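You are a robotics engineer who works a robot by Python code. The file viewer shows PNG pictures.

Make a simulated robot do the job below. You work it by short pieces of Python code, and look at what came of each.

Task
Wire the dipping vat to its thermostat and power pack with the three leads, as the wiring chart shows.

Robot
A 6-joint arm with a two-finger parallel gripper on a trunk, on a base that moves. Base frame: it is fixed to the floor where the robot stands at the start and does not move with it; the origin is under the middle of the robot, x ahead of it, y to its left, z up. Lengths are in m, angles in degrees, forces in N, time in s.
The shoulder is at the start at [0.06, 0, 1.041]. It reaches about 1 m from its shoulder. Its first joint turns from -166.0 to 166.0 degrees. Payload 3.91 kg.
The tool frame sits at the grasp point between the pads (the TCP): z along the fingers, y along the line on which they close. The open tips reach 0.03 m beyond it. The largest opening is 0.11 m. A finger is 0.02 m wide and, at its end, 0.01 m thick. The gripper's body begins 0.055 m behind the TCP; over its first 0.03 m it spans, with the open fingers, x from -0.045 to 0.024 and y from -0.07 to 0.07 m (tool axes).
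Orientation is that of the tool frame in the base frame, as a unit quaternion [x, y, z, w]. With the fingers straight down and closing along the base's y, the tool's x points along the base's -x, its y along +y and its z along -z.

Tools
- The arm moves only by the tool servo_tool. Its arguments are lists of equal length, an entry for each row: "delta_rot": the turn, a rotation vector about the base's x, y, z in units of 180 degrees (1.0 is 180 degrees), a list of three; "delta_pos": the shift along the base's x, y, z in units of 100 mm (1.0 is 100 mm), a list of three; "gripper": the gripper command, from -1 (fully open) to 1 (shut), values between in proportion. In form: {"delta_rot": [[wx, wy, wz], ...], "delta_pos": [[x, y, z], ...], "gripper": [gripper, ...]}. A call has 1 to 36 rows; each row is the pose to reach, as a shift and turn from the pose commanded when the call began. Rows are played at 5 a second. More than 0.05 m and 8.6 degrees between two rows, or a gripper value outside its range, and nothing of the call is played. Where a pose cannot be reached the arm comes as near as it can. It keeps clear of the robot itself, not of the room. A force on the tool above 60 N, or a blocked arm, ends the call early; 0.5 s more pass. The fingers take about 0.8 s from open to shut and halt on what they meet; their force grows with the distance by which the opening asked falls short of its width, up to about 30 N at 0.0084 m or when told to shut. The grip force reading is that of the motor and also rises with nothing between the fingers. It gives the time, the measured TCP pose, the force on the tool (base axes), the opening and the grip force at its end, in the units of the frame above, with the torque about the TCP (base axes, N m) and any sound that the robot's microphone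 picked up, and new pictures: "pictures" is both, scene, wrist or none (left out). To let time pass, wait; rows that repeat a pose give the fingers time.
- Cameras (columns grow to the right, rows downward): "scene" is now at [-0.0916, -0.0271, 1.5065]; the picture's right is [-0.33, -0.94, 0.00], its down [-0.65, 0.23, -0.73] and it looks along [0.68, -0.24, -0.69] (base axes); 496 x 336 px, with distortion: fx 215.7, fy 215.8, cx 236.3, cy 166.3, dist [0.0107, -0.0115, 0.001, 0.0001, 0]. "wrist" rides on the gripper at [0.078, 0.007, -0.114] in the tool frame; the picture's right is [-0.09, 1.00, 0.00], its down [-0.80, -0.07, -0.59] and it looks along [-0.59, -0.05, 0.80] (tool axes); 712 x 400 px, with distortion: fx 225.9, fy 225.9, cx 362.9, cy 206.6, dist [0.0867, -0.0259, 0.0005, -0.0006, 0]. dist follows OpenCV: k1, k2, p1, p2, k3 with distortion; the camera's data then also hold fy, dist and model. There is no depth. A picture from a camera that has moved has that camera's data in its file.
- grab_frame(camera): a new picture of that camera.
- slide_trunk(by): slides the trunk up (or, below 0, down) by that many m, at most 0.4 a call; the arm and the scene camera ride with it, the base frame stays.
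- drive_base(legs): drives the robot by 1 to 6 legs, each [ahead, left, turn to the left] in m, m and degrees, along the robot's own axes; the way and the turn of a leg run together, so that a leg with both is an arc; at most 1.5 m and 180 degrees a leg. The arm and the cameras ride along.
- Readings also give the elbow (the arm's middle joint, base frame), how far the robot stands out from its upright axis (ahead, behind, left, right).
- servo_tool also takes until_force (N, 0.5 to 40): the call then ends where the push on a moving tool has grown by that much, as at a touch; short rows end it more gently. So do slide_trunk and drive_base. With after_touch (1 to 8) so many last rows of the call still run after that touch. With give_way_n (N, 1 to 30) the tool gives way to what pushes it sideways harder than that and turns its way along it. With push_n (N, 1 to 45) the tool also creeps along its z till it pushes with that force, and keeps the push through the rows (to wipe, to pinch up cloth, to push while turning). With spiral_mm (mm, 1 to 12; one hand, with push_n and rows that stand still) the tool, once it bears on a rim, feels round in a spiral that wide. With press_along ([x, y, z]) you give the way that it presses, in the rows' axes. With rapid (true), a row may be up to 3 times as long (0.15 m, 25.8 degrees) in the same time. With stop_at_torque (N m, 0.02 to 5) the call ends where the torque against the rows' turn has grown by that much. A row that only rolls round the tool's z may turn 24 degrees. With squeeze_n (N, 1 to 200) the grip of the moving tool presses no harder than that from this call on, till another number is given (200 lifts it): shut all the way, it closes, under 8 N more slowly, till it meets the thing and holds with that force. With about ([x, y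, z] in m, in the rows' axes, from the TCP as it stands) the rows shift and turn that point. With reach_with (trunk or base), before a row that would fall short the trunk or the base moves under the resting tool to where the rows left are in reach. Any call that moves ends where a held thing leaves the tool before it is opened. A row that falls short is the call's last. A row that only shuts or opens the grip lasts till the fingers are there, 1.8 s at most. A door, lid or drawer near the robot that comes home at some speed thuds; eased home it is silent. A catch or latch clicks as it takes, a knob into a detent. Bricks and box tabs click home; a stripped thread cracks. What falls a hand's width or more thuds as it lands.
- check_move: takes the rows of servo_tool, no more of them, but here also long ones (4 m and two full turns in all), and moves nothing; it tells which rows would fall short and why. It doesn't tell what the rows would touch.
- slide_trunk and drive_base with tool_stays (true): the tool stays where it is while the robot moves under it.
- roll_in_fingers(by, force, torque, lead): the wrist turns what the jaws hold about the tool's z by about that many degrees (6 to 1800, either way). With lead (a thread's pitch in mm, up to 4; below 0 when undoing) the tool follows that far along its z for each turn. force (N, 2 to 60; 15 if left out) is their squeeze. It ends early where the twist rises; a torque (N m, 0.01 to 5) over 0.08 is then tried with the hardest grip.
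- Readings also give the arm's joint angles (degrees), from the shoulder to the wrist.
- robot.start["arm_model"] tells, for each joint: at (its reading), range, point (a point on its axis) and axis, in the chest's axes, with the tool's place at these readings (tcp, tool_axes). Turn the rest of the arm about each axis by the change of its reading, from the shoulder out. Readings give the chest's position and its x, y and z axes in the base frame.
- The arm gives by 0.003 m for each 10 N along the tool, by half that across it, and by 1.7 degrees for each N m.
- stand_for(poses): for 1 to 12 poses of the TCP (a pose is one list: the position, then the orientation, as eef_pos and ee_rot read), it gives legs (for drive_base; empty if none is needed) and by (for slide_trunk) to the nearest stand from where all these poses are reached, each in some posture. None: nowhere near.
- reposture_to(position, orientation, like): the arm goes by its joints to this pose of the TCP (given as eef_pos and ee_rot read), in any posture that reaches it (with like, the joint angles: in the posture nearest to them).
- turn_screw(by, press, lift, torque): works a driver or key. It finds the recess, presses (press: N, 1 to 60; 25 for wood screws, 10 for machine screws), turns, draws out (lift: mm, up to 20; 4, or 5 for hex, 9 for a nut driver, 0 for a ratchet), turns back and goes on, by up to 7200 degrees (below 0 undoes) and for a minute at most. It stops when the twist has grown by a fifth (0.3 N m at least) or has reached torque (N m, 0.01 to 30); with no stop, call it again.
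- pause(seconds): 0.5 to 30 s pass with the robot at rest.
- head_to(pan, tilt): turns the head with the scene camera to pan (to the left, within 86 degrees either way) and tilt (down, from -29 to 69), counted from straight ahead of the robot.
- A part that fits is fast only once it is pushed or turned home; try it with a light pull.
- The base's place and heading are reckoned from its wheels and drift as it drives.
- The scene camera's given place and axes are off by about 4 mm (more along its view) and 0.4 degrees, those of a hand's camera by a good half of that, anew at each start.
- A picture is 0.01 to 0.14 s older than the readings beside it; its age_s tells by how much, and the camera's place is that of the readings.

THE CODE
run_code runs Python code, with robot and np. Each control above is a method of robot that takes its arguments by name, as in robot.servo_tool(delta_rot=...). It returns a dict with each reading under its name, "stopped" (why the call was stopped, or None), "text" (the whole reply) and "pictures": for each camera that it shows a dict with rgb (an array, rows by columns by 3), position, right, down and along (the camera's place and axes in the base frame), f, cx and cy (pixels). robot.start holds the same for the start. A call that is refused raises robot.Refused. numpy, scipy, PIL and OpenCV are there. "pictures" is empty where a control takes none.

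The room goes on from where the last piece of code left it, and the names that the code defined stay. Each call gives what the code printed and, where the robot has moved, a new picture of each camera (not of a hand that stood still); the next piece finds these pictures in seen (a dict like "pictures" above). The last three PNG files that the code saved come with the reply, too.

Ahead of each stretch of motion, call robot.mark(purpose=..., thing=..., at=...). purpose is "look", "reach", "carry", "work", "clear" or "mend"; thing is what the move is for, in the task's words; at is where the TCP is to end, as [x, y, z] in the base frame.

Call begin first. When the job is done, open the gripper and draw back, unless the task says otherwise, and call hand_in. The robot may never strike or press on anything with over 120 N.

Request:
begin()

```text
The code runs in /workdir/runs/start0.
t: 0.0
eef_pos: [0.2721, 0.2502, 1.201]
ee_rot: [0.0, 1.0, -0.001, 0.0]
force: [-0.7, -0.3, 0.4]
ft_torque: [0.0, -0.02, -0.03]
gripper_width: 0.1099
grasp_force: 0.0
joint angles: [-61.0, 1.9, 0.0, 90.7, 0.0, 87.4, 61.0]
elbow: [0.0421, -0.0302, 1.4724]
trunk travel left (down, up): [-0.456, 0.084]
robot x, y, heading: [0.0014, -0.0026, -0.3]
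stands out: [0.321, 0.28, 0.326, 0.28]
chest position: [-0.0002, 0.0012, 1.0418]
chest axes: [[1.0, 0.0, 0.0001], [0.0, 1.0, -0.0005], [-0.0001, 0.0005, 1.0]]
head pan, tilt: [-19.5, 43.4]
at 0 s; pictures: scene, wrist
```

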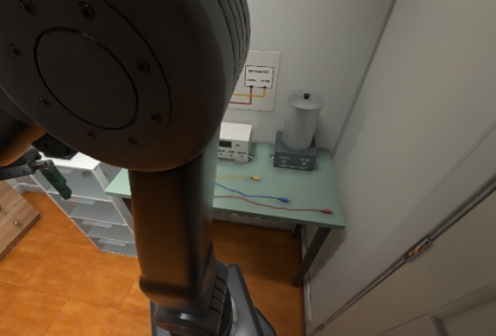

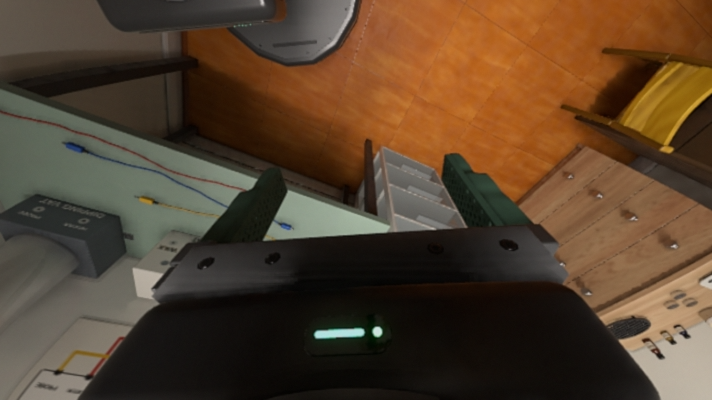

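```python
import numpy as np, cv2
from PIL import Image
s=robot.start
for k,v in s.items():
    if k!='pictures': print(k, v)
for c,p in s['pictures'].items():
    print(c,{k:v for k,v in p.items() if k!='rgb'})
def save(rgb,name,box=None,sc=2):
    im=Image.fromarray(rgb)
    if box: im=im.crop(box)
    im=im.resize((int(im.width*sc),int(im.height*sc)),Image.LANCZOS)
    im.save(name)
save(s['pictures']['scene']['rgb'],'a.png',(180,30,380,260),5)
save(s['pictures']['wrist']['rgb'],'b.png',(0,60,400,400),3)
```

```text
stopped None
text t: 0.0
eef_pos: [0.2721, 0.2502, 1.201]
ee_rot: [0.0, 1.0, -0.001, 0.0]
force: [-0.7, -0.3, 0.4]
ft_torque: [0.0, -0.02, -0.03]
gripper_width: 0.1099
grasp_force: 0.0
joint angles: [-61.0, 1.9, 0.0, 90.7, 0.0, 87.4, 61.0]
elbow: [0.0421, -0.0302, 1.4724]
trunk travel left (down, up): [-0.456, 0.084]
robot x, y, heading: [0.0014, -0.0026, -0.3]
stands out: [0.321, 0.28, 0.326, 0.28]
chest position: [-0.0002, 0.0012, 1.0418]
chest axes: [[1.0, 0.0, 0.0001], [0.0, 1.0, -0.0005], [-0.0001, 0.0005, 1.0]]
head pan, tilt: [-19.5, 43.4]
t 0.0
eef_pos [0.2721, 0.2502, 1.201]
ee_rot [0.0, 1.0, -0.001, 0.0]
force [-0.7, -0.3, 0.4]
ft_torque [0.0, -0.02, -0.03]
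gripper_width 0.1099
grasp_force 0.0
joint angles [-61.0, 1.9, 0.0, 90.7, 0.0, 87.4, 61.0]
elbow [0.0421, -0.0302, 1.4724]
trunk travel left (down, up) [-0.456, 0.084]
robot x, y, heading [0.0014, -0.0026, -0.3]
stands out [0.321, 0.28, 0.326, 0.28]
chest position [-0.0002, 0.0012, 1.0418]
chest axes [[1.0, 0.0, 0.0001], [0.0, 1.0, -0.0005], [-0.0001, 0.0005, 1.0]]
head pan, tilt [-19.5, 43.4]
arm_model {'at': [-60.99, 1.93, 0.0, 90.69, -0.01, 87.38, 60.99], 'range': [[-164.0, 164.0], [-84.0, 118.0], [0.0, 0.0], [2.0, 152.0], [-164.0, 164.0], [-115.0, 115.0], [-172.0, 172.0]], 'point': [[0.0601, -0.0004, -0.1799], [0.0601, -0.0005, 0.0001], [0.0623, 0.0032, 0.129], [0.043, -0.0317, 0.4315], [0.0977, 0.0669, 0.3764], [0.2732, 0.2492, 0.3652], [0.2732, 0.2492, 0.2952]], 'axis': [[-0.0001, 0.0005, -1.0], [-0.8745, 0.485, 0.0004], [0.0, 0.0, 0.0], [-0.8745, 0.485, 0.0004], [0.4845, 0.8736, -0.0454], [-0.8745, 0.485, 0.0003], [-0.0001, 0.0004, -1.0]], 'slides': [False, False, False, False, False, False, False], 'tcp': [0.2732, 0.2493, 0.1602], 'tool_axes': [[-1.0, 0.0, 0.0001], [0.0, 1.0, 0.0004], [-0.0001, 0.0004, -1.0]]}
scene {'position': array([-0.0916, -0.0271,  1.5065]), 'right': array([-3.336e-01, -9.427e-01,  4.000e-04]), 'down': array([-0.648 ,  0.229 , -0.7263]), 'along': array([ 0.6846, -0.2426, -0.6873]), 'f': 215.7, 'cx': 236.3, 'cy': 166.3, 'fy': 215.8, 'dist': array([ 0.0107, -0.0115,  0.001 ,  0.0001,  0.    ]), 'model': 'radial', 'age_s': 0.033}
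wrist {'position': array([0.1958, 0.2563, 1.3156]), 'right': array([ 0.0897,  0.996 , -0.0015]), 'down': array([ 0.8009, -0.0712,  0.5946]), 'along': array([ 0.592 , -0.0545, -0.8041]), 'f': 225.9, 'cx': 362.9, 'cy': 206.6, 'fy': 225.9, 'dist': array([ 0.0867, -0.0259,  0.0005, -0.0006,  0.    ]), 'model': 'radial', 'age_s': 0.019}
at 0 s; pictures: a.png, b.png
```

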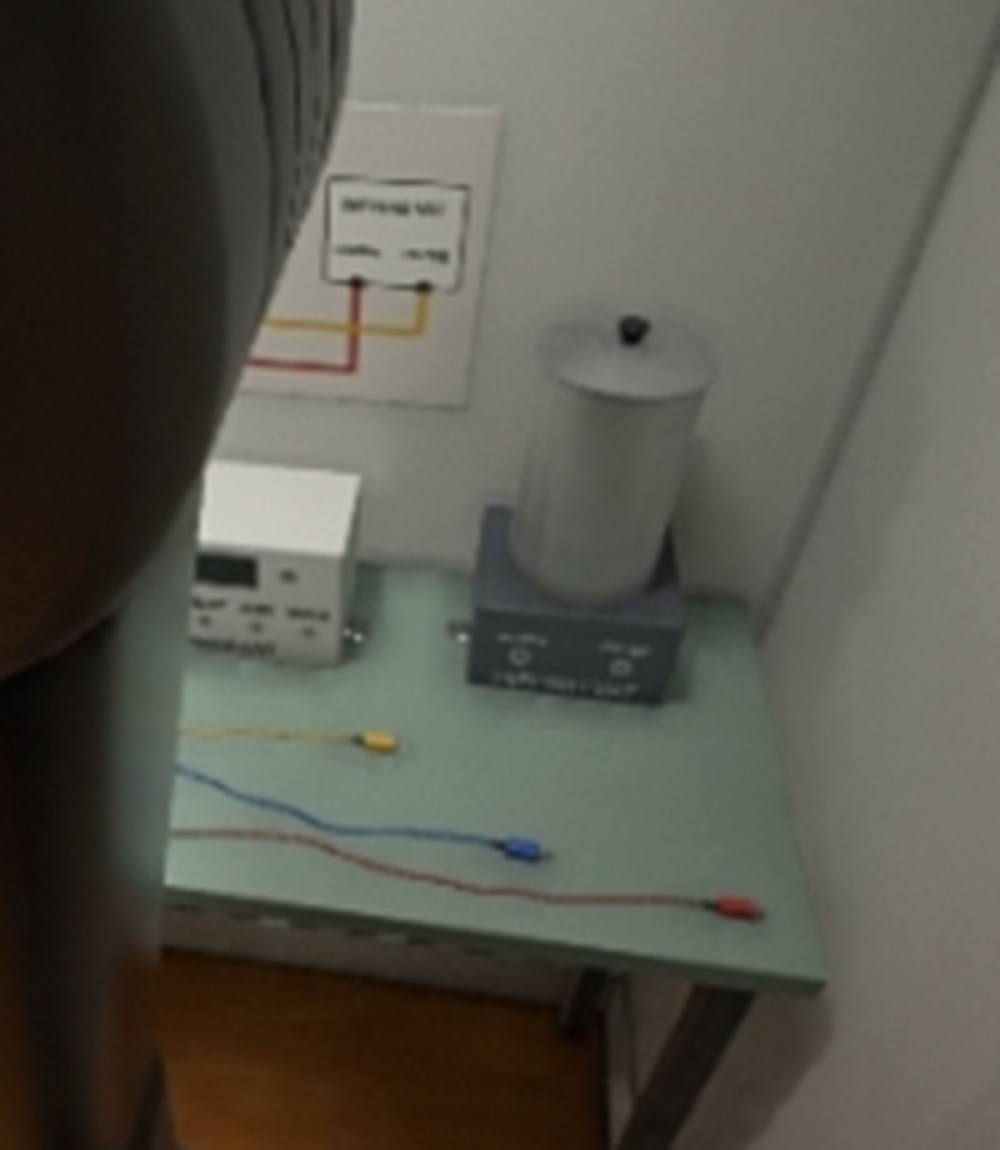

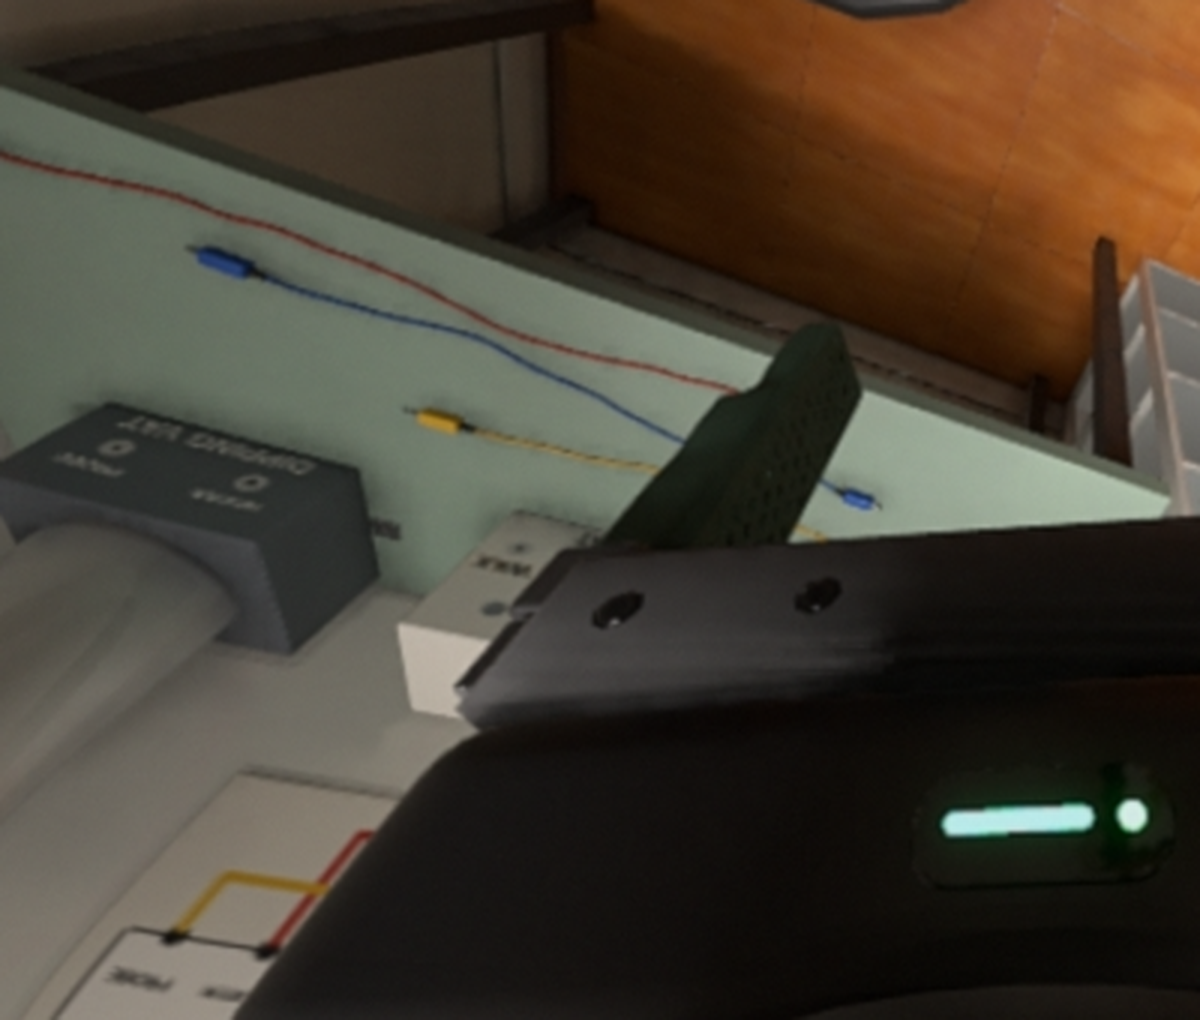

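```python
from scipy.spatial.transform import Rotation as Rot
def K(p): return np.array([[p['f'],0,p['cx']],[0,p.get('fy',p['f']),p['cy']],[0,0,1.]])
def Rc(p): return np.stack([p['right'],p['down'],p['along']],1).astype(float)
def ray(p,u,v):
    x=cv2.undistortPointsIter(np.array([[[u,v]]],float),K(p),np.array(p['dist'],float),None,None,(3,100,1e-9))[0,0]
    d=Rc(p)@np.array([x[0],x[1],1.]); return np.array(p['position'],float),d/np.linalg.norm(d)
def onplane(p,u,v,z=None,n=(0,0,1),pt=None):
    o,d=ray(p,u,v); n=np.array(n,float)
    if pt is None: pt=np.array([0,0,z])
    return o+d*((np.array(pt)-o)@n)/(d@n)
def tri(*obs):
    A=np.zeros((3,3));b=np.zeros(3);rs=[]
    for p,u,v in obs:
        o,d=ray(p,u,v);M=np.eye(3)-np.outer(d,d);A+=M;b+=M@o;rs.append((o,M))
    X=np.linalg.solve(A,b);return X,[round(float(np.linalg.norm(M@(X-o))),4) for o,M in rs]
def proj(p,X):
    X=np.atleast_2d(np.array(X,float));c=(X-p['position'])@Rc(p)
    uv,_=cv2.projectPoints(c,np.zeros(3),np.zeros(3),K(p),np.array(p['dist'],float));return uv[:,0]
np.set_printoptions(precision=4,suppress=True)
S0=s['pictures']['scene'];W0=s['pictures']['wrist']
def sc(x,y): return (S0,180+x/5-.5,30+y/5-.5)
def wr(x,y): return (W0,x/3-.5,60+y/3-.5)
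print('yellow',tri(sc(380,742),wr(440,420)))
print('blue',tri(sc(522,850),wr(224,262)))
print('heater',tri(sc(520,656),wr(252,483)))
print('probe',tri(sc(621,667),wr(117,447)))
print('wax',tri(sc(309,633),wr(518,548)))
print('chart y',tri(sc(424,287),wr(173,936)))
print('chart r',tri(sc(357,283),wr(266,950)))
print('vat bl',tri(sc(470,684),wr(358,470)))
print('vat br',tri(sc(661,702),wr(110,403)))
```

```text
yellow (array([ 0.4908, -0.3224,  0.8214]), [0.002, 0.002])
blue (array([ 0.3467, -0.3832,  0.8201]), [0.0011, 0.0011])
heater (array([ 0.5172, -0.4681,  0.8563]), [0.002, 0.002])
probe (array([ 0.4736, -0.5453,  0.8562]), [0.0025, 0.0025])
wax (array([ 0.606 , -0.2987,  0.8604]), [0.0017, 0.0017])
chart y (array([ 0.7253, -0.4451,  1.1132]), [0.0029, 0.0029])
chart r (array([ 0.7516, -0.3936,  1.1134]), [0.0029, 0.0029])
vat bl (array([ 0.5413, -0.4362,  0.8116]), [0.0009, 0.0009])
vat br (array([ 0.4579, -0.5884,  0.8122]), [0.0033, 0.0033])
at 0 s; pictures: none, as the robot has not moved
```

```python
zt=0.812
for n,o in dict(front_right=sc(824,980),front_mid=sc(170,888),back_right=sc(748,600),back_mid=sc(400,566),red=sc(738,908),w_front_left=wr(1168,497),w_front=wr(20,85),w_blue2=wr(858,498),s_fl=(S0,104,191)).items():
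    print(n,onplane(*o,z=zt))
for n,o in dict(wallfloor1=(S0,303,290),wallfloor2=(S0,308,333),wf3=(S0,215,221),wf4=(S0,290,230),drawer1=(S0,101,250),drawer2=(S0,136,257),w1=(W0,184,40),w2=(W0,184,120)).items():
    print(n,onplane(*o,z=0))
save(S0['rgb'],'a.png',None,2.5)
save(W0['rgb'],'b.png',None,2)
```

```text
front_right [ 0.1759 -0.5374  0.812 ]
front_mid [ 0.4116 -0.1111  0.812 ]
back_right [ 0.5602 -0.76    0.812 ]
back_mid [ 0.7306 -0.4488  0.812 ]
red [ 0.2488 -0.5173  0.812 ]
w_front_left [0.6411 0.2922 0.812 ]
w_front [ 0.2228 -0.434   0.812 ]
w_blue2 [ 0.6149 -0.0094  0.812 ]
s_fl [0.6433 0.2977 0.812 ]
wallfloor1 [ 0.1983 -0.5772  0.    ]
wallfloor2 [-0.    -0.485  0.   ]
wf3 [ 0.8656 -0.1856  0.    ]
wf4 [ 0.5954 -0.7116 -0.    ]
drawer1 [0.9091 0.6505 0.    ]
drawer2 [0.7714 0.4139 0.    ]
w1 [ 0.162  -0.5518  0.    ]
w2 [ 0.4939 -0.7495  0.    ]
at 0 s; pictures: a.png, b.png
```

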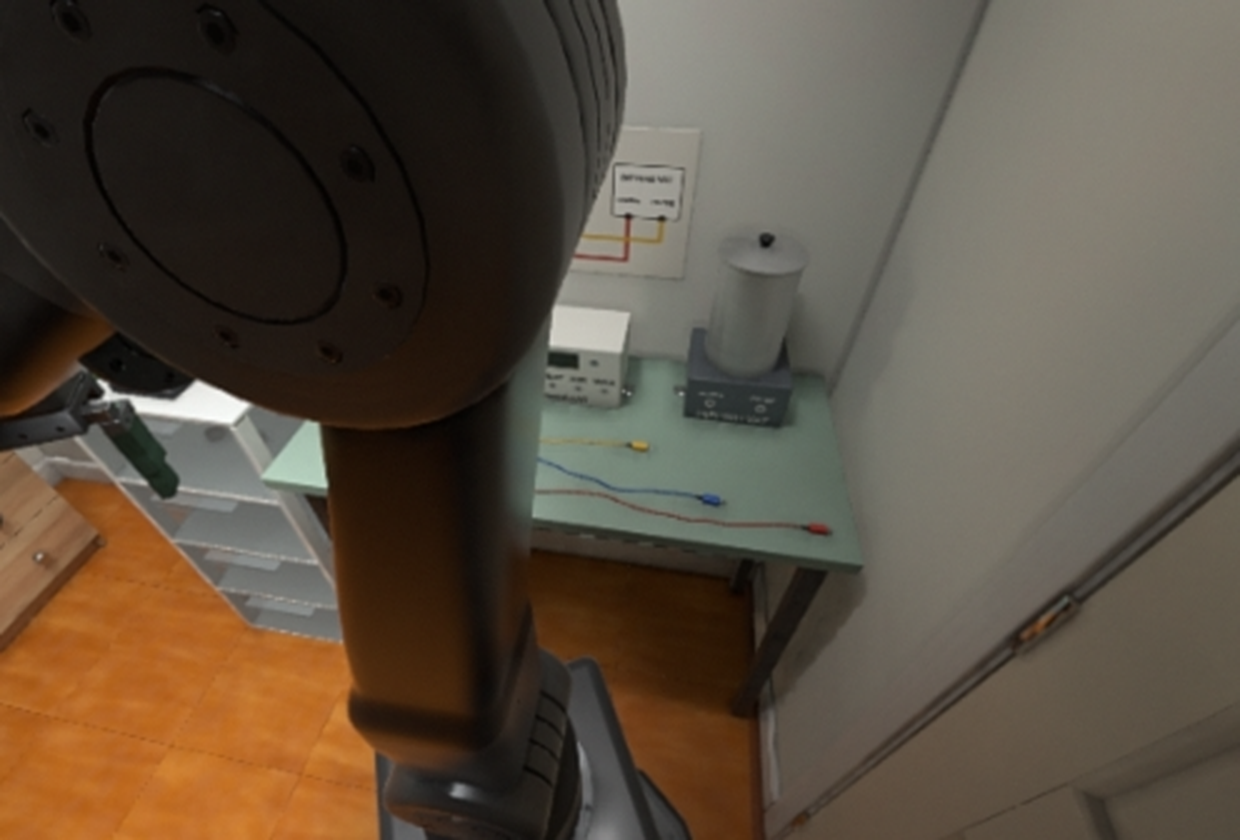

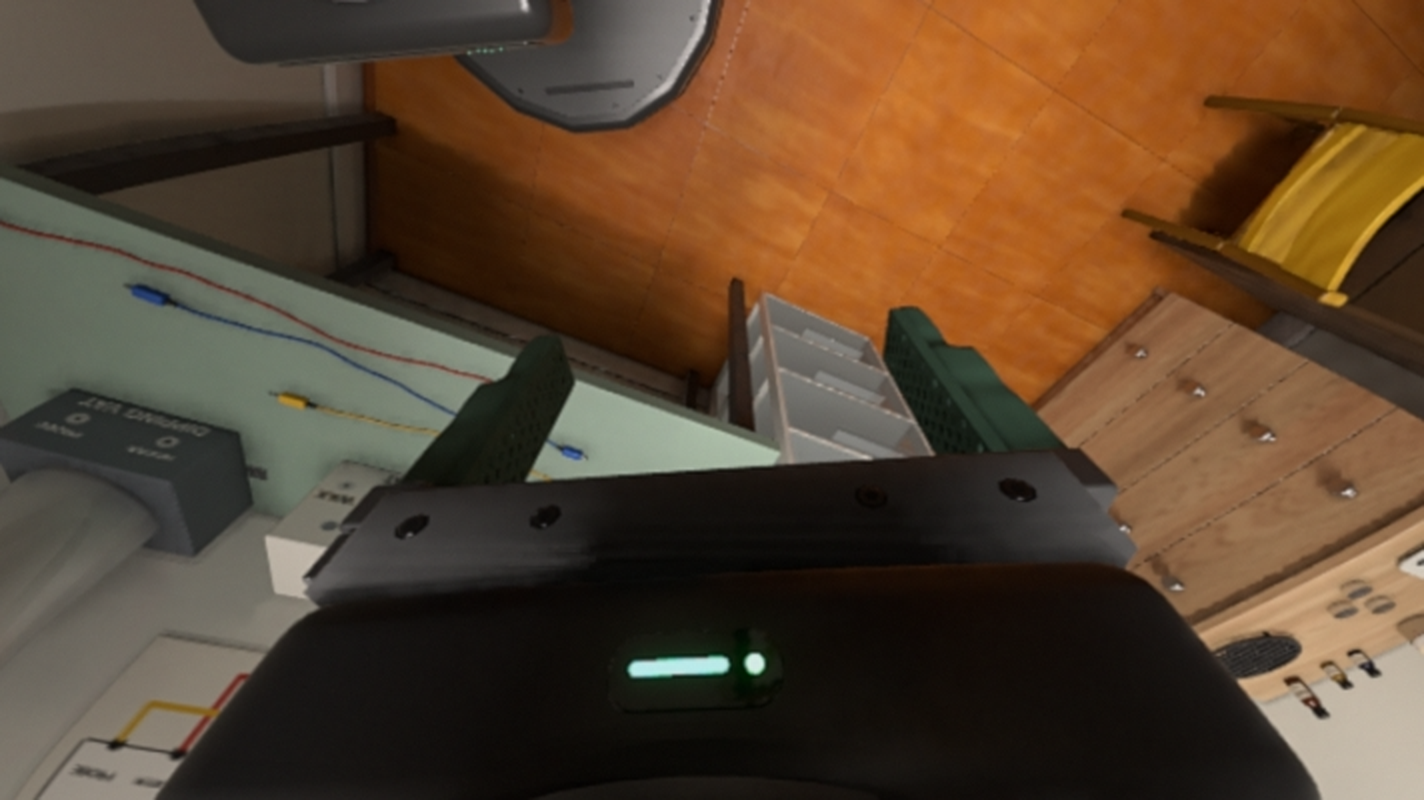

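```python
from scipy.spatial.transform import Slerp
from scipy.interpolate import PchipInterpolator
YAW=-29.25
def setframe(y):
    global U,V,Z,T,YAW
    YAW=y;a=np.radians(y);U=np.array([np.cos(a),np.sin(a),0]);V=np.array([-np.sin(a),np.cos(a),0]);Z=np.array([0,0,1.]);T=np.stack([U,V,Z],1)
setframe(YAW)
def B(u,v,z): return T@np.array([u,v,z])
def TT(X): return np.array(X)@T
def ori(yaw,tilt):
    a=np.radians(YAW+yaw);t=np.radians(tilt);f=np.array([np.cos(a),np.sin(a),0])
    z=np.sin(t)*f-np.cos(t)*Z;x=-np.cos(t)*f-np.sin(t)*Z
    return Rot.from_matrix(np.stack([x,np.cross(z,x),z],1))
def gw(w): return float(np.clip(1-2*w/0.11,-1,1))
st=dict(p=np.array(s['eef_pos']),R=Rot.from_quat(s['ee_rot']),g=-1.0,last=s)
def plan(wps,vmax=0.04,wmax=7.0,p0=None,R0=None,g0=None):
    # wps: list of (pos, Rot, grip); smooth path with eased ends
    p0=st['p'] if p0 is None else p0;R0=st['R'] if R0 is None else R0;g0=st['g'] if g0 is None else g0
    P=[p0]+[np.array(w[0]) for w in wps];Rs=[R0]+[w[1] for w in wps];G=[g0]+[w[2] for w in wps]
    c=[0]
    for i in range(1,len(P)):
        c.append(c[-1]+max(np.linalg.norm(P[i]-P[i-1])/vmax,np.degrees((Rs[i]*Rs[i-1].inv()).magnitude())/wmax,0.5))
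    c=np.array(c);ip=PchipInterpolator(c,np.array(P));sl=Slerp(c,Rot.concatenate(Rs))
    n=int(np.ceil(c[-1]))+2
    while True:
        w=np.ones(n)
        if n>=4: w[0]=w[-1]=0.4;w[1]=w[-2]=0.8
        t=np.clip(np.cumsum(w)/w.sum()*c[-1],0,c[-1]);pp=ip(t);rr=sl(t)
        ap=np.vstack([p0,pp]);ar=Rot.concatenate([R0,rr])
        if np.linalg.norm(np.diff(ap,axis=0),axis=1).max()<=min(0.049,vmax*1.25) and np.degrees((ar[1:]*ar[:-1].inv()).magnitude()).max()<=8.4: break
        n+=1
    return pp,rr,np.interp(t,c,G)
def rows(pp,rr,gg,p0=None,R0=None):
    p0=st['p'] if p0 is None else p0;R0=st['R'] if R0 is None else R0
    return dict(delta_pos=((pp-p0)/0.1).tolist(),delta_rot=((rr*R0.inv()).as_rotvec()/np.pi).tolist(),gripper=[float(g) for g in gg])
def show(r):
    p=np.array(r['eef_pos']);R=Rot.from_quat(r['ee_rot'])
    print('t',r['t'],'stopped',r['stopped'],'| uvz',TT(p),'err mm',TT(p-st['p'])*1000,'rot err',round(np.degrees((R*st['R'].inv()).magnitude()),2),'| F uvz',TT(r['force']).round(1),'tq',TT(r['ft_torque']).round(2),'w',r['gripper_width'],'gf',r['grasp_force'],'| q',r['joint angles'])
    for k in r:
        if k not in s and k!='pictures': print('   ',k,r[k])
def play(pp,rr,gg,**kw):
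    r=None
    for i in range(0,len(pp),36):
        a,b,c=pp[i:i+36],rr[i:i+36],gg[i:i+36]
        r=robot.servo_tool(**rows(a,b,c),**kw);st['last']=r
        if r['stopped'] or 'push_n' in kw:
            st.update(p=np.array(r['eef_pos']),R=Rot.from_quat(r['ee_rot']),g=float(c[-1]));print(r['text']);break
        st.update(p=a[-1].copy(),R=b[len(b)-1],g=float(c[-1]))
    show(r);return r
def go(wps,vmax=0.04,wmax=7.0,**kw): return play(*plan(wps,vmax,wmax),**kw)
def check(wps,**kw):
    pp,rr,gg=plan(wps,**kw);print(len(pp),'rows');r=robot.check_move(**rows(pp[:36],rr[:36],gg[:36],kw.get('p0'),kw.get('R0')));print(r['text'])
for n,o in dict(chart_tr=sc(500,108),chart_br=sc(466,406),vatbox_tr=sc(468,186)).items():
    print(n,TT(onplane(*o,n=U,pt=B(.85,0,0))))
for n,o in dict(th_top=sc(342,556),th_bot=sc(338,662),vat_top=sc(472,607),vat_tr=sc(683,622)).items():
    print(n,TT(onplane(*o,n=U,pt=B(.68,0,0))))
print(TT(st['p']))
check([(B(.50,.10,1.22),ori(0,50),-1)])
```

```text
chart_tr [ 0.85   -0.0782  1.2592]
chart_br [ 0.85   -0.0817  1.0076]
vatbox_tr [ 0.85   -0.0608  1.2011]
th_top [0.68   0.0092 0.9492]
th_bot [0.68   0.0084 0.8263]
vat_top [ 0.68   -0.1066  0.9088]
vat_tr [ 0.68   -0.2827  0.917 ]
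[0.1152 0.3513 1.201 ]
14 rows
every row is in reach
at 0 s; pictures: scene, wrist
```

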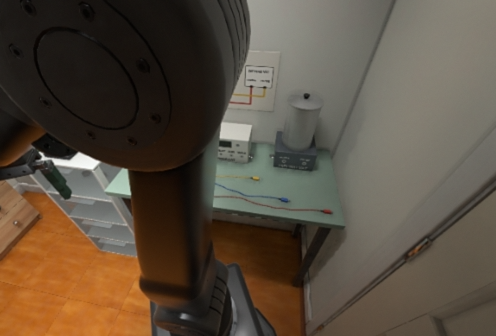

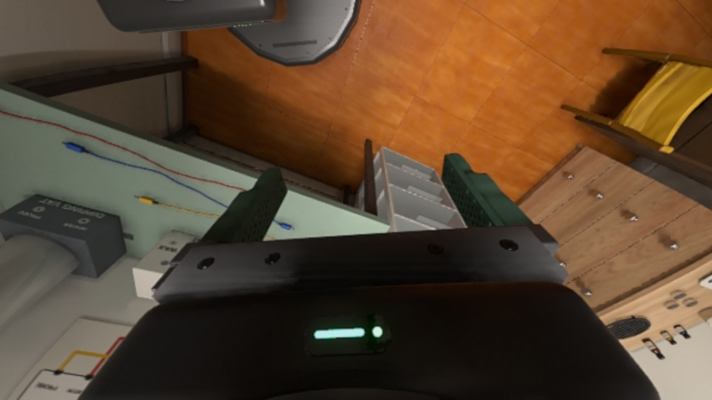

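```python
tgt=B(.52,.10,1.19)
robot.mark(purpose='look',thing='wiring chart',at=tgt.tolist())
r=go([(tgt,ori(0,54),-1)],pictures='both')
W1=r['pictures']['wrist'];S1=r['pictures']['scene']
def up(p): return np.ascontiguousarray(p['rgb'][::-1,::-1])
save(up(W1),'a.png',(200,140,520,400),4)
```

```text
t 3.4 stopped None | uvz [0.5207 0.0987 1.1904] err mm [ 0.6642 -1.3089  0.4   ] rot err 0.46 | F uvz [-0.8  0.5  0.4] tq [ 0.01 -0.03 -0.01] w 0.1099 gf 0.0 | q [10.2, 4.8, 0.0, 112.5, -56.4, 18.0, 66.4]
    joints allow a turn about the tool's z of [100.0, -240.0]
at 3 s; pictures: scene, wrist, a.png
```

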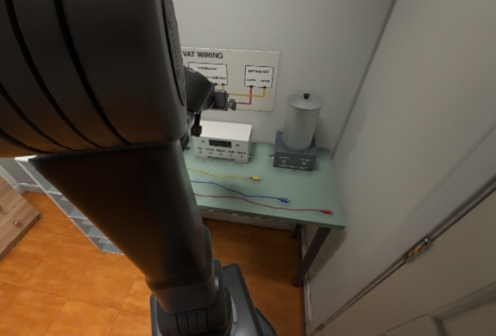

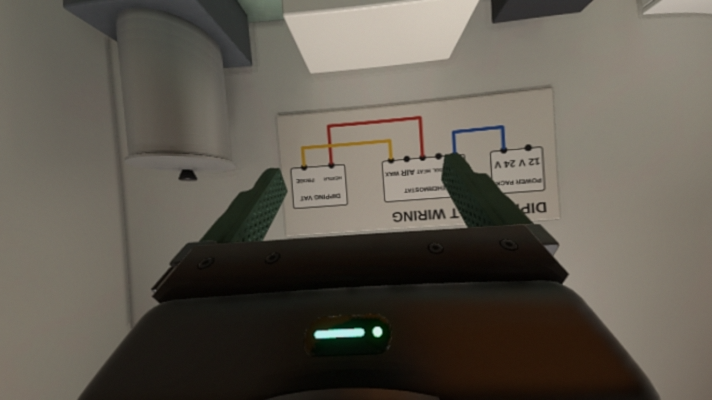

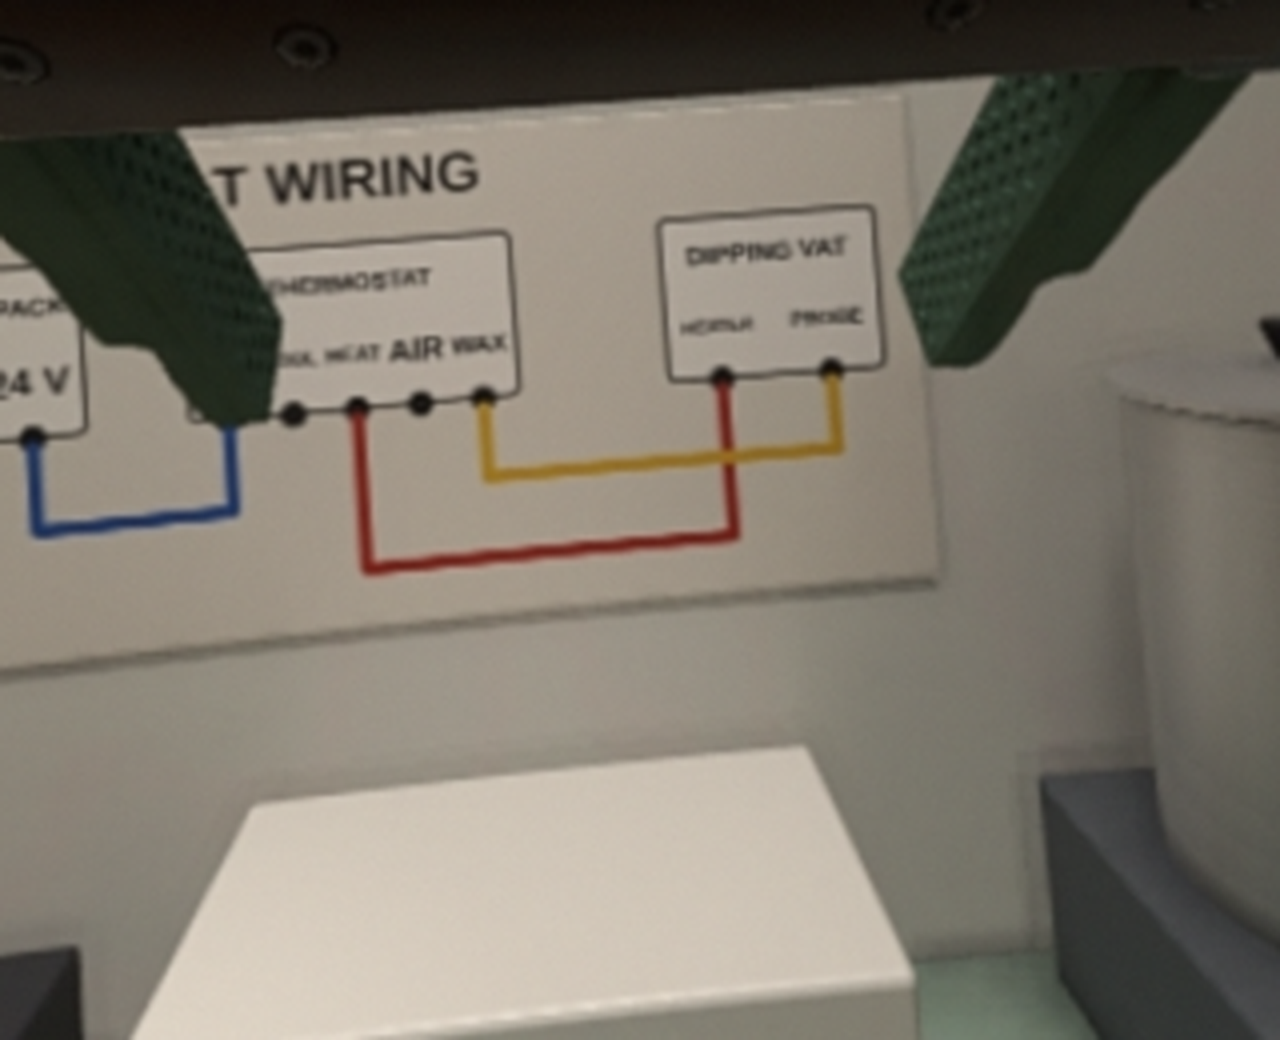

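```python
def grab(cam,n=6):
    ps=[robot.grab_frame(camera=cam) for _ in range(n)]
    ps=[p['pictures'][cam] if 'pictures' in p else p for p in ps]
    q=dict(ps[-1]);q['rgb']=np.mean([p['rgb'] for p in ps],0).round().astype(np.uint8)
    return q
W1=grab('wrist');S1=grab('scene')
save(up(W1),'a.png',(140,160,340,320),6)
save(S1['rgb'],'b.png',(175,35,345,230),6)
```

```text
at 3 s; pictures: a.png, b.png
```

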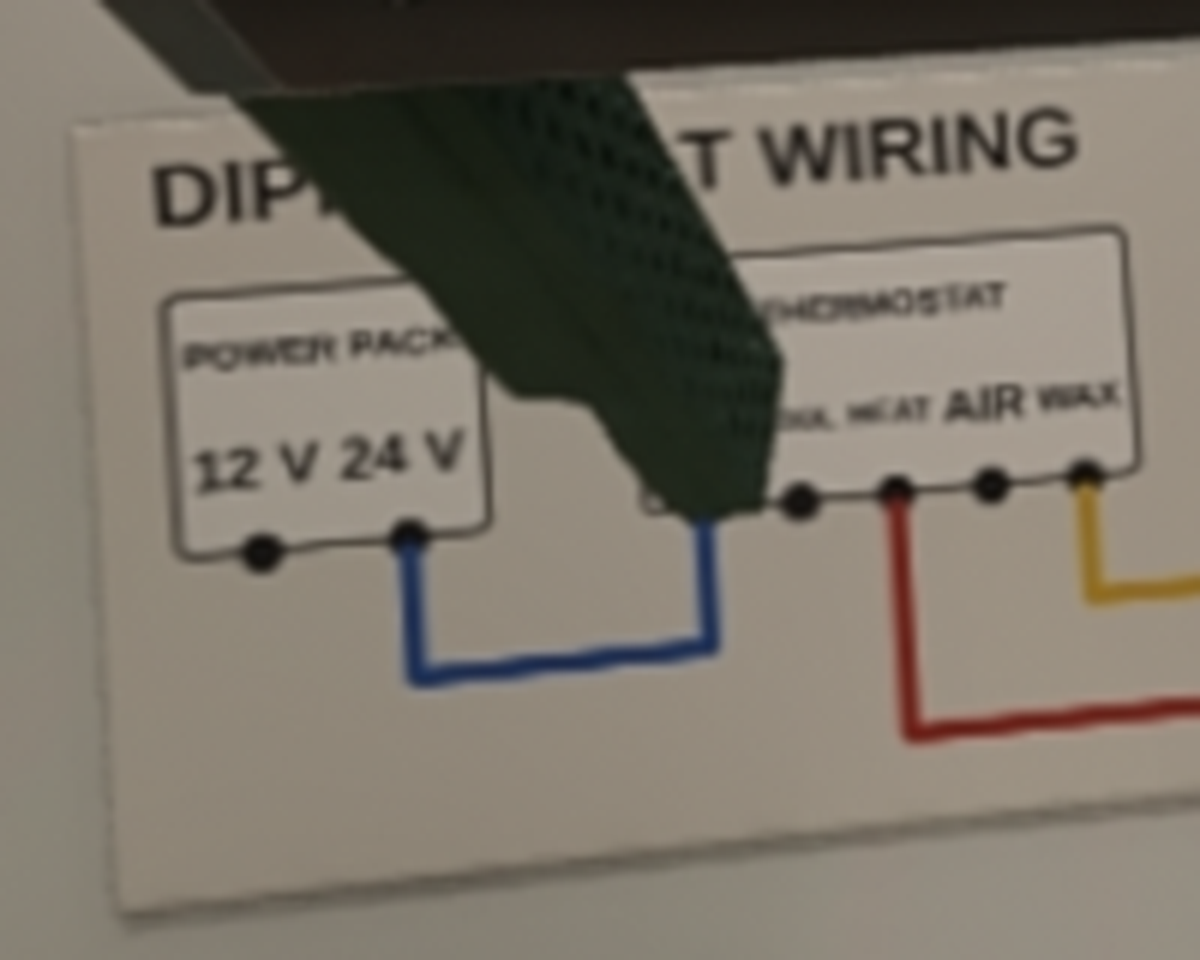

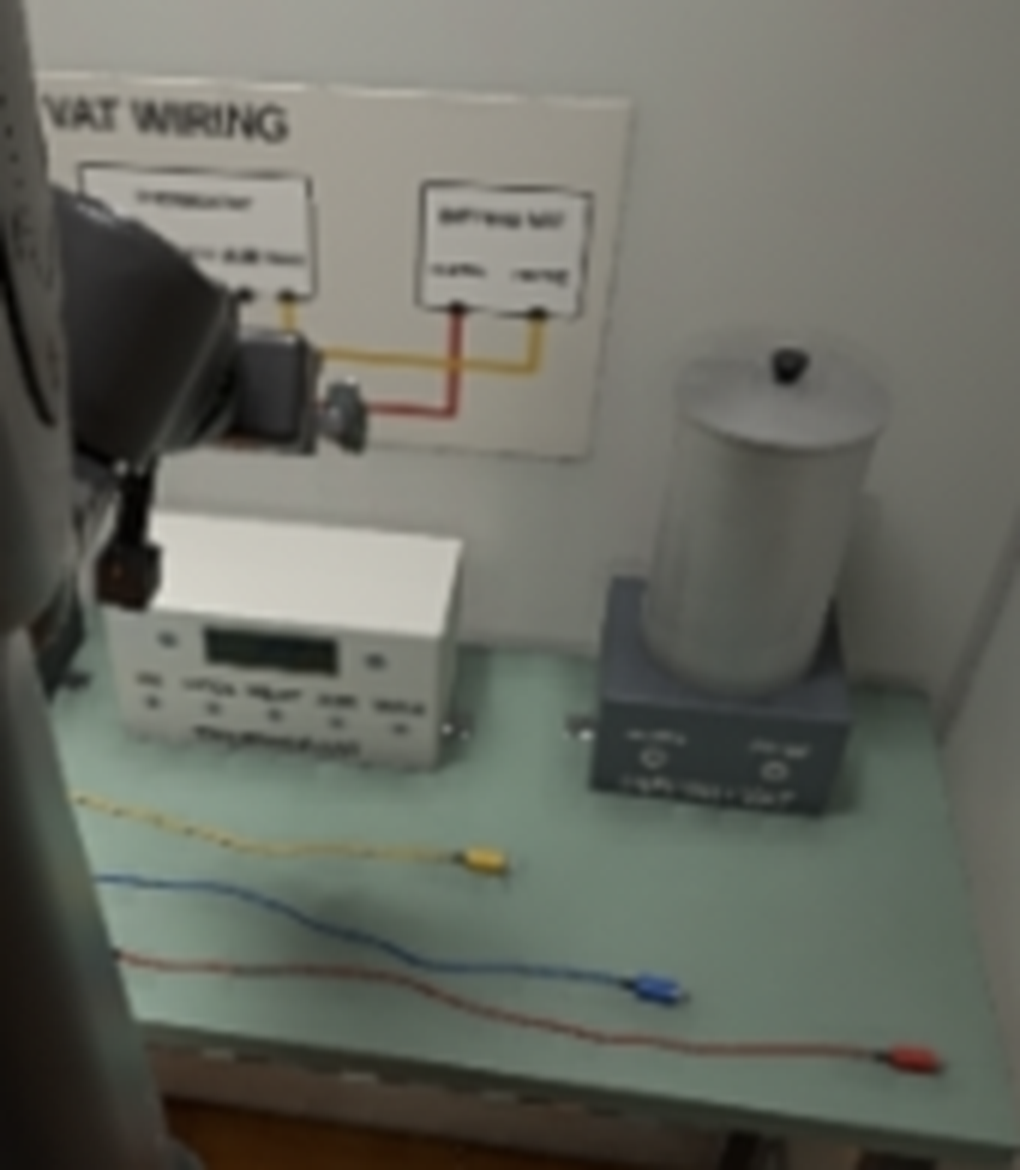

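```python
tgt=B(.50,.17,.985)
robot.mark(purpose='reach',thing='yellow lead',at=tgt.tolist())
r=go([(tgt,ori(0,27),-1)])
W2=grab('wrist');S2=grab('scene')
save(up(W2),'a.png',(0,150,380,400),4)
save(up(W2),'b.png',(330,150,712,400),4)
```

```text
t 6.2 stopped None | uvz [0.5007 0.1682 0.9845] err mm [ 0.6614 -1.8229 -0.5   ] rot err 0.14 | F uvz [-0.8 -0.4  0.9] tq [ 0.02 -0.01  0.  ] w 0.1099 gf 0.0 | q [0.0, 26.9, 0.0, 112.5, -38.6, 20.9, 63.1]
    joints allow a turn about the tool's z of [110.0, -230.0]
at 6 s; pictures: scene, wrist, a.png, b.png
```

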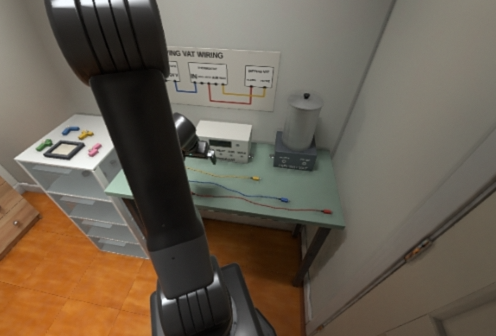

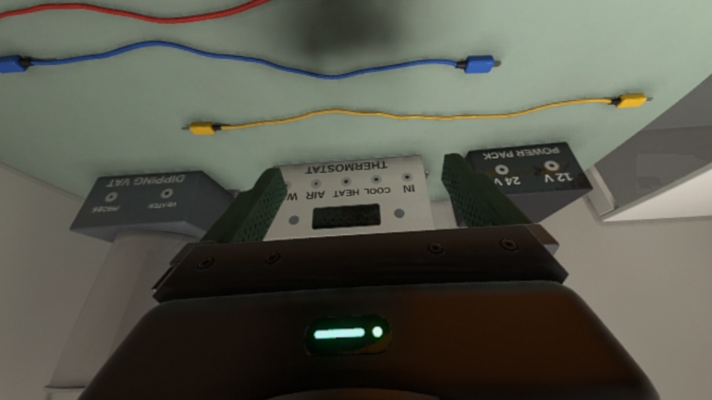

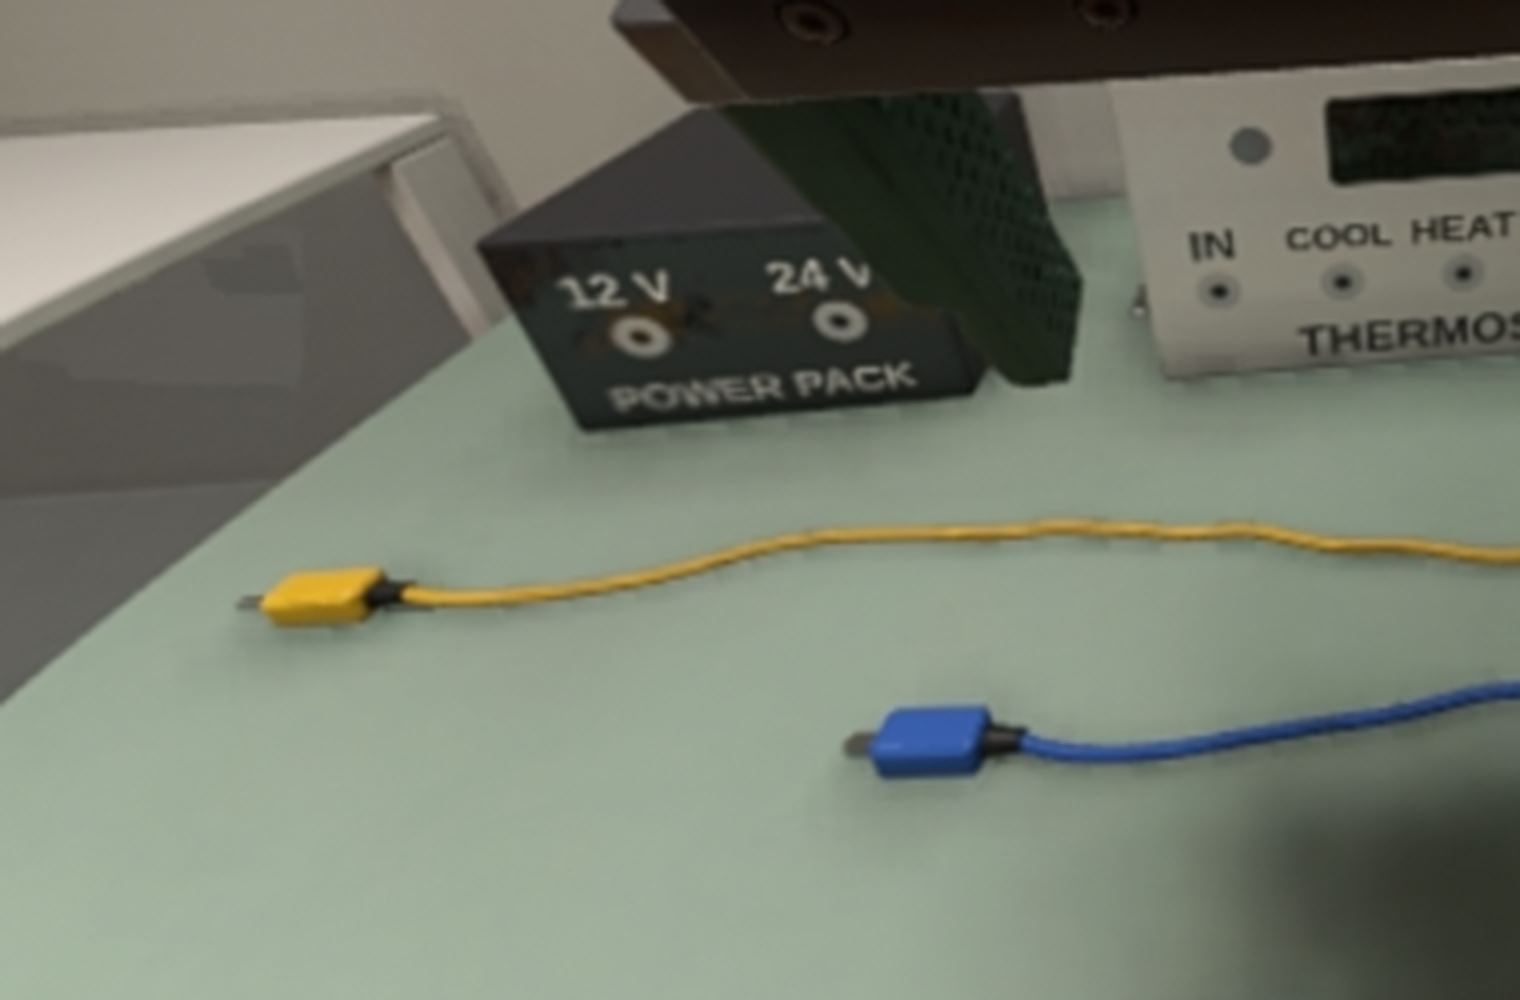

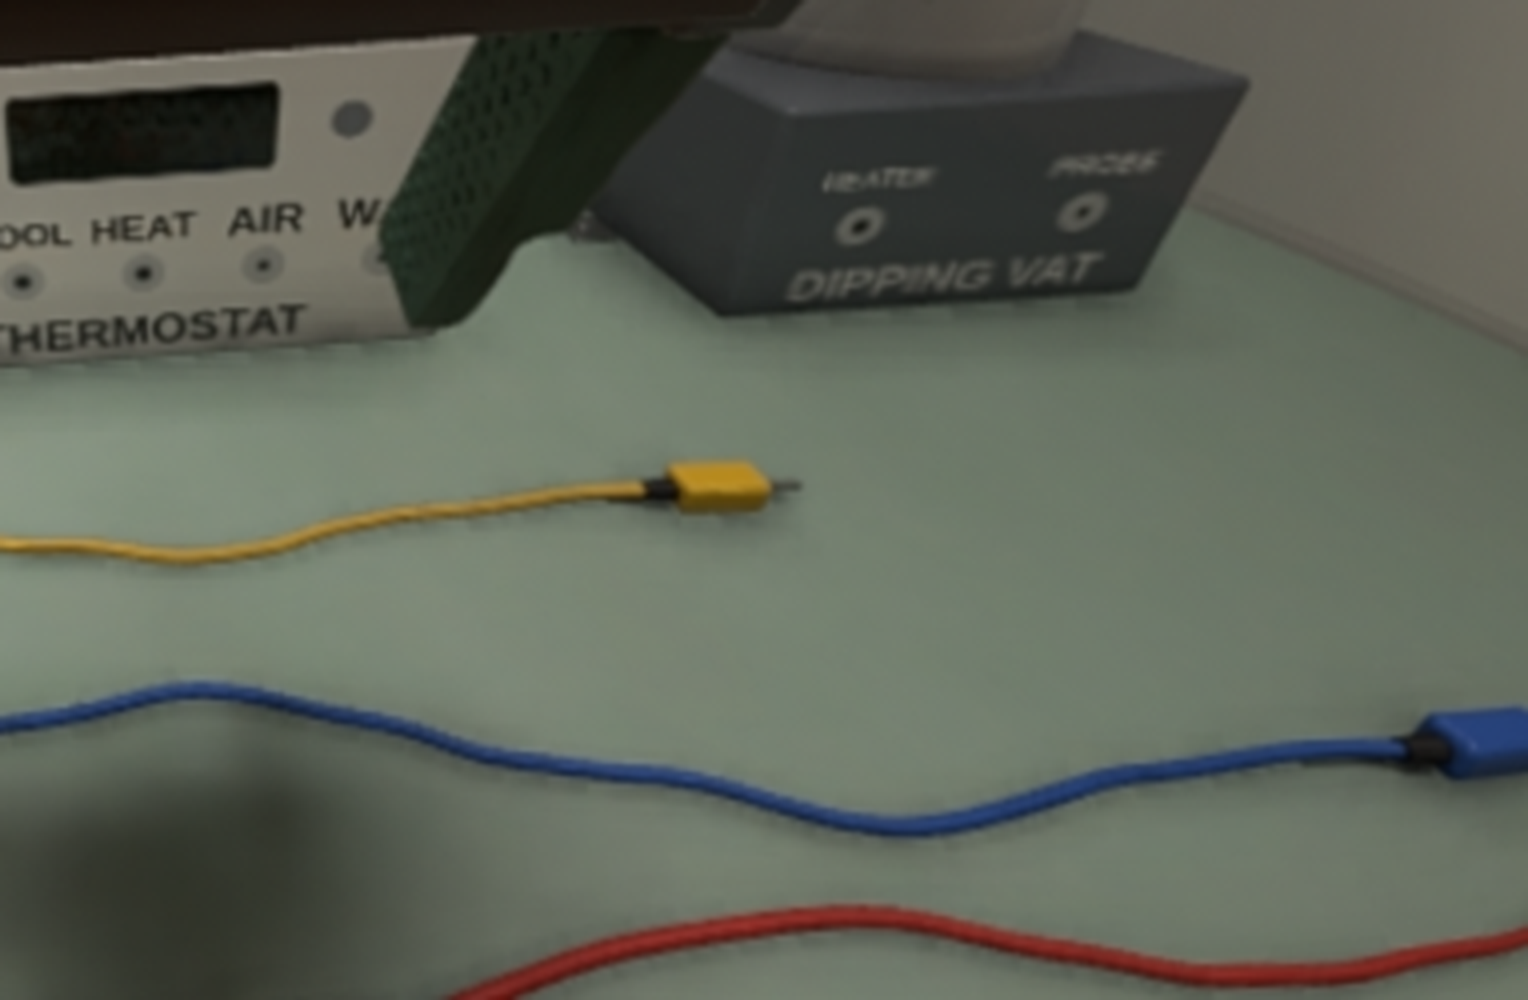

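```python
def ua(p,x,y,x0=0,y0=150,k=4): return (p,711-(x0+x/k-.5),399-(y0+y/k-.5))
def A2(x,y): return ua(W2,x,y)
def B2(x,y): return ua(W2,x,y,330)
def s1(x,y): return (S1,175+x/6-.5,35+y/6-.5)
def t3(*o):
    X,e=tri(*o);return TT(X),e
print('heater',t3(B2(860,227),wr(252,483),s1(653,757)))
print('probe',t3(B2(1082,212),wr(117,447),s1(776,771)))
print('air',t3(B2(263,265),s1(337,722)))
print('heat',t3(B2(143,273),s1(275,715)))
print('cool',t3(B2(22,282),s1(213,709)))
print('in',t3(A2(1219,291),s1(153,702)))
print('yel R',t3(B2(718,486),wr(440,420),s1(485,861)))
print('yel R tip',t3(B2(801,485),wr(403,410)))
print('blue L',t3(A2(930,741),wr(858,498)))
print('vat bl',t3(B2(722,316),wr(358,470)),'br',t3(B2(1135,290),wr(110,403)))
for n,o in dict(pp_bl=A2(582,432),pp_br=A2(975,394),th_bl=A2(1168,379),th_br=B2(436,335),v_bl=B2(722,316),v_br=B2(1135,290),tl1=A2(0,708),tl2=A2(500,325)).items():
    print(n,TT(onplane(*o,z=.812)))
for n,o in dict(yLtip=A2(237,604),yLf=A2(268,600),yLb=A2(374,594),yLr=A2(405,594),bLtip=A2(843,746),bLf=A2(875,744),bLb=A2(985,740),yRtip=B2(801,485),yRf=B2(768,486),yRb=B2(675,488)).items():
    print(n,TT(onplane(*o,z=.819)))
for n,o in dict(p24=A2(840,321),p12=A2(641,337),pp_tl=A2(478,245)).items():
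    print(n,TT(onplane(*o,n=U,pt=B(.68,0,0))))
save(S2['rgb'],'a.png',(150,35,345,230),6)
```

```text
heater (array([ 0.6837, -0.1566,  0.8525]), [0.002, 0.0026, 0.0027])
probe (array([ 0.6856, -0.2475,  0.8507]), [0.0017, 0.003, 0.0027])
air (array([0.6804, 0.0855, 0.8558]), [0.0018, 0.0018])
heat (array([0.6787, 0.1339, 0.8573]), [0.0019, 0.0019])
cool (array([0.6744, 0.1818, 0.8602]), [0.002, 0.002])
in (array([0.674 , 0.2292, 0.8607]), [0.0024, 0.0024])
yel R (array([ 0.589 , -0.0415,  0.818 ]), [0.0016, 0.0028, 0.0017])
yel R tip (array([ 0.5977, -0.0765,  0.8073]), [0.0006, 0.0006])
blue L (array([0.54  , 0.2929, 0.8148]), [0.0013, 0.0013])
vat bl (array([ 0.6971, -0.1248,  0.8007]), [0.0004, 0.0004]) br (array([ 0.6928, -0.298 ,  0.8031]), [0.0002, 0.0002])
pp_bl [0.6834 0.4732 0.812 ]
pp_br [0.6842 0.3311 0.812 ]
th_bl [0.6827 0.2548 0.812 ]
th_br [0.6819 0.0088 0.812 ]
v_bl [ 0.6821 -0.1109  0.812 ]
v_br [ 0.6814 -0.2808  0.812 ]
tl1 [0.5816 0.563  0.812 ]
tl2 [0.7645 0.5607 0.812 ]
yLtip [0.6077 0.5159 0.819 ]
yLf [0.6082 0.5077 0.819 ]
yLb [0.6066 0.4768 0.819 ]
yLr [0.6054 0.4673 0.819 ]
bLtip [0.5402 0.3134 0.819 ]
bLf [0.5396 0.3054 0.819 ]
bLb [0.537  0.2777 0.819 ]
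yRtip [ 0.5866 -0.0637  0.819 ]
yRf [ 0.587  -0.0536  0.819 ]
yRb [ 0.5885 -0.0251  0.819 ]
p24 [0.68   0.3678 0.8548]
p12 [0.68   0.4349 0.855 ]
pp_tl [0.68   0.4691 0.897 ]
at 6 s; pictures: a.png
```

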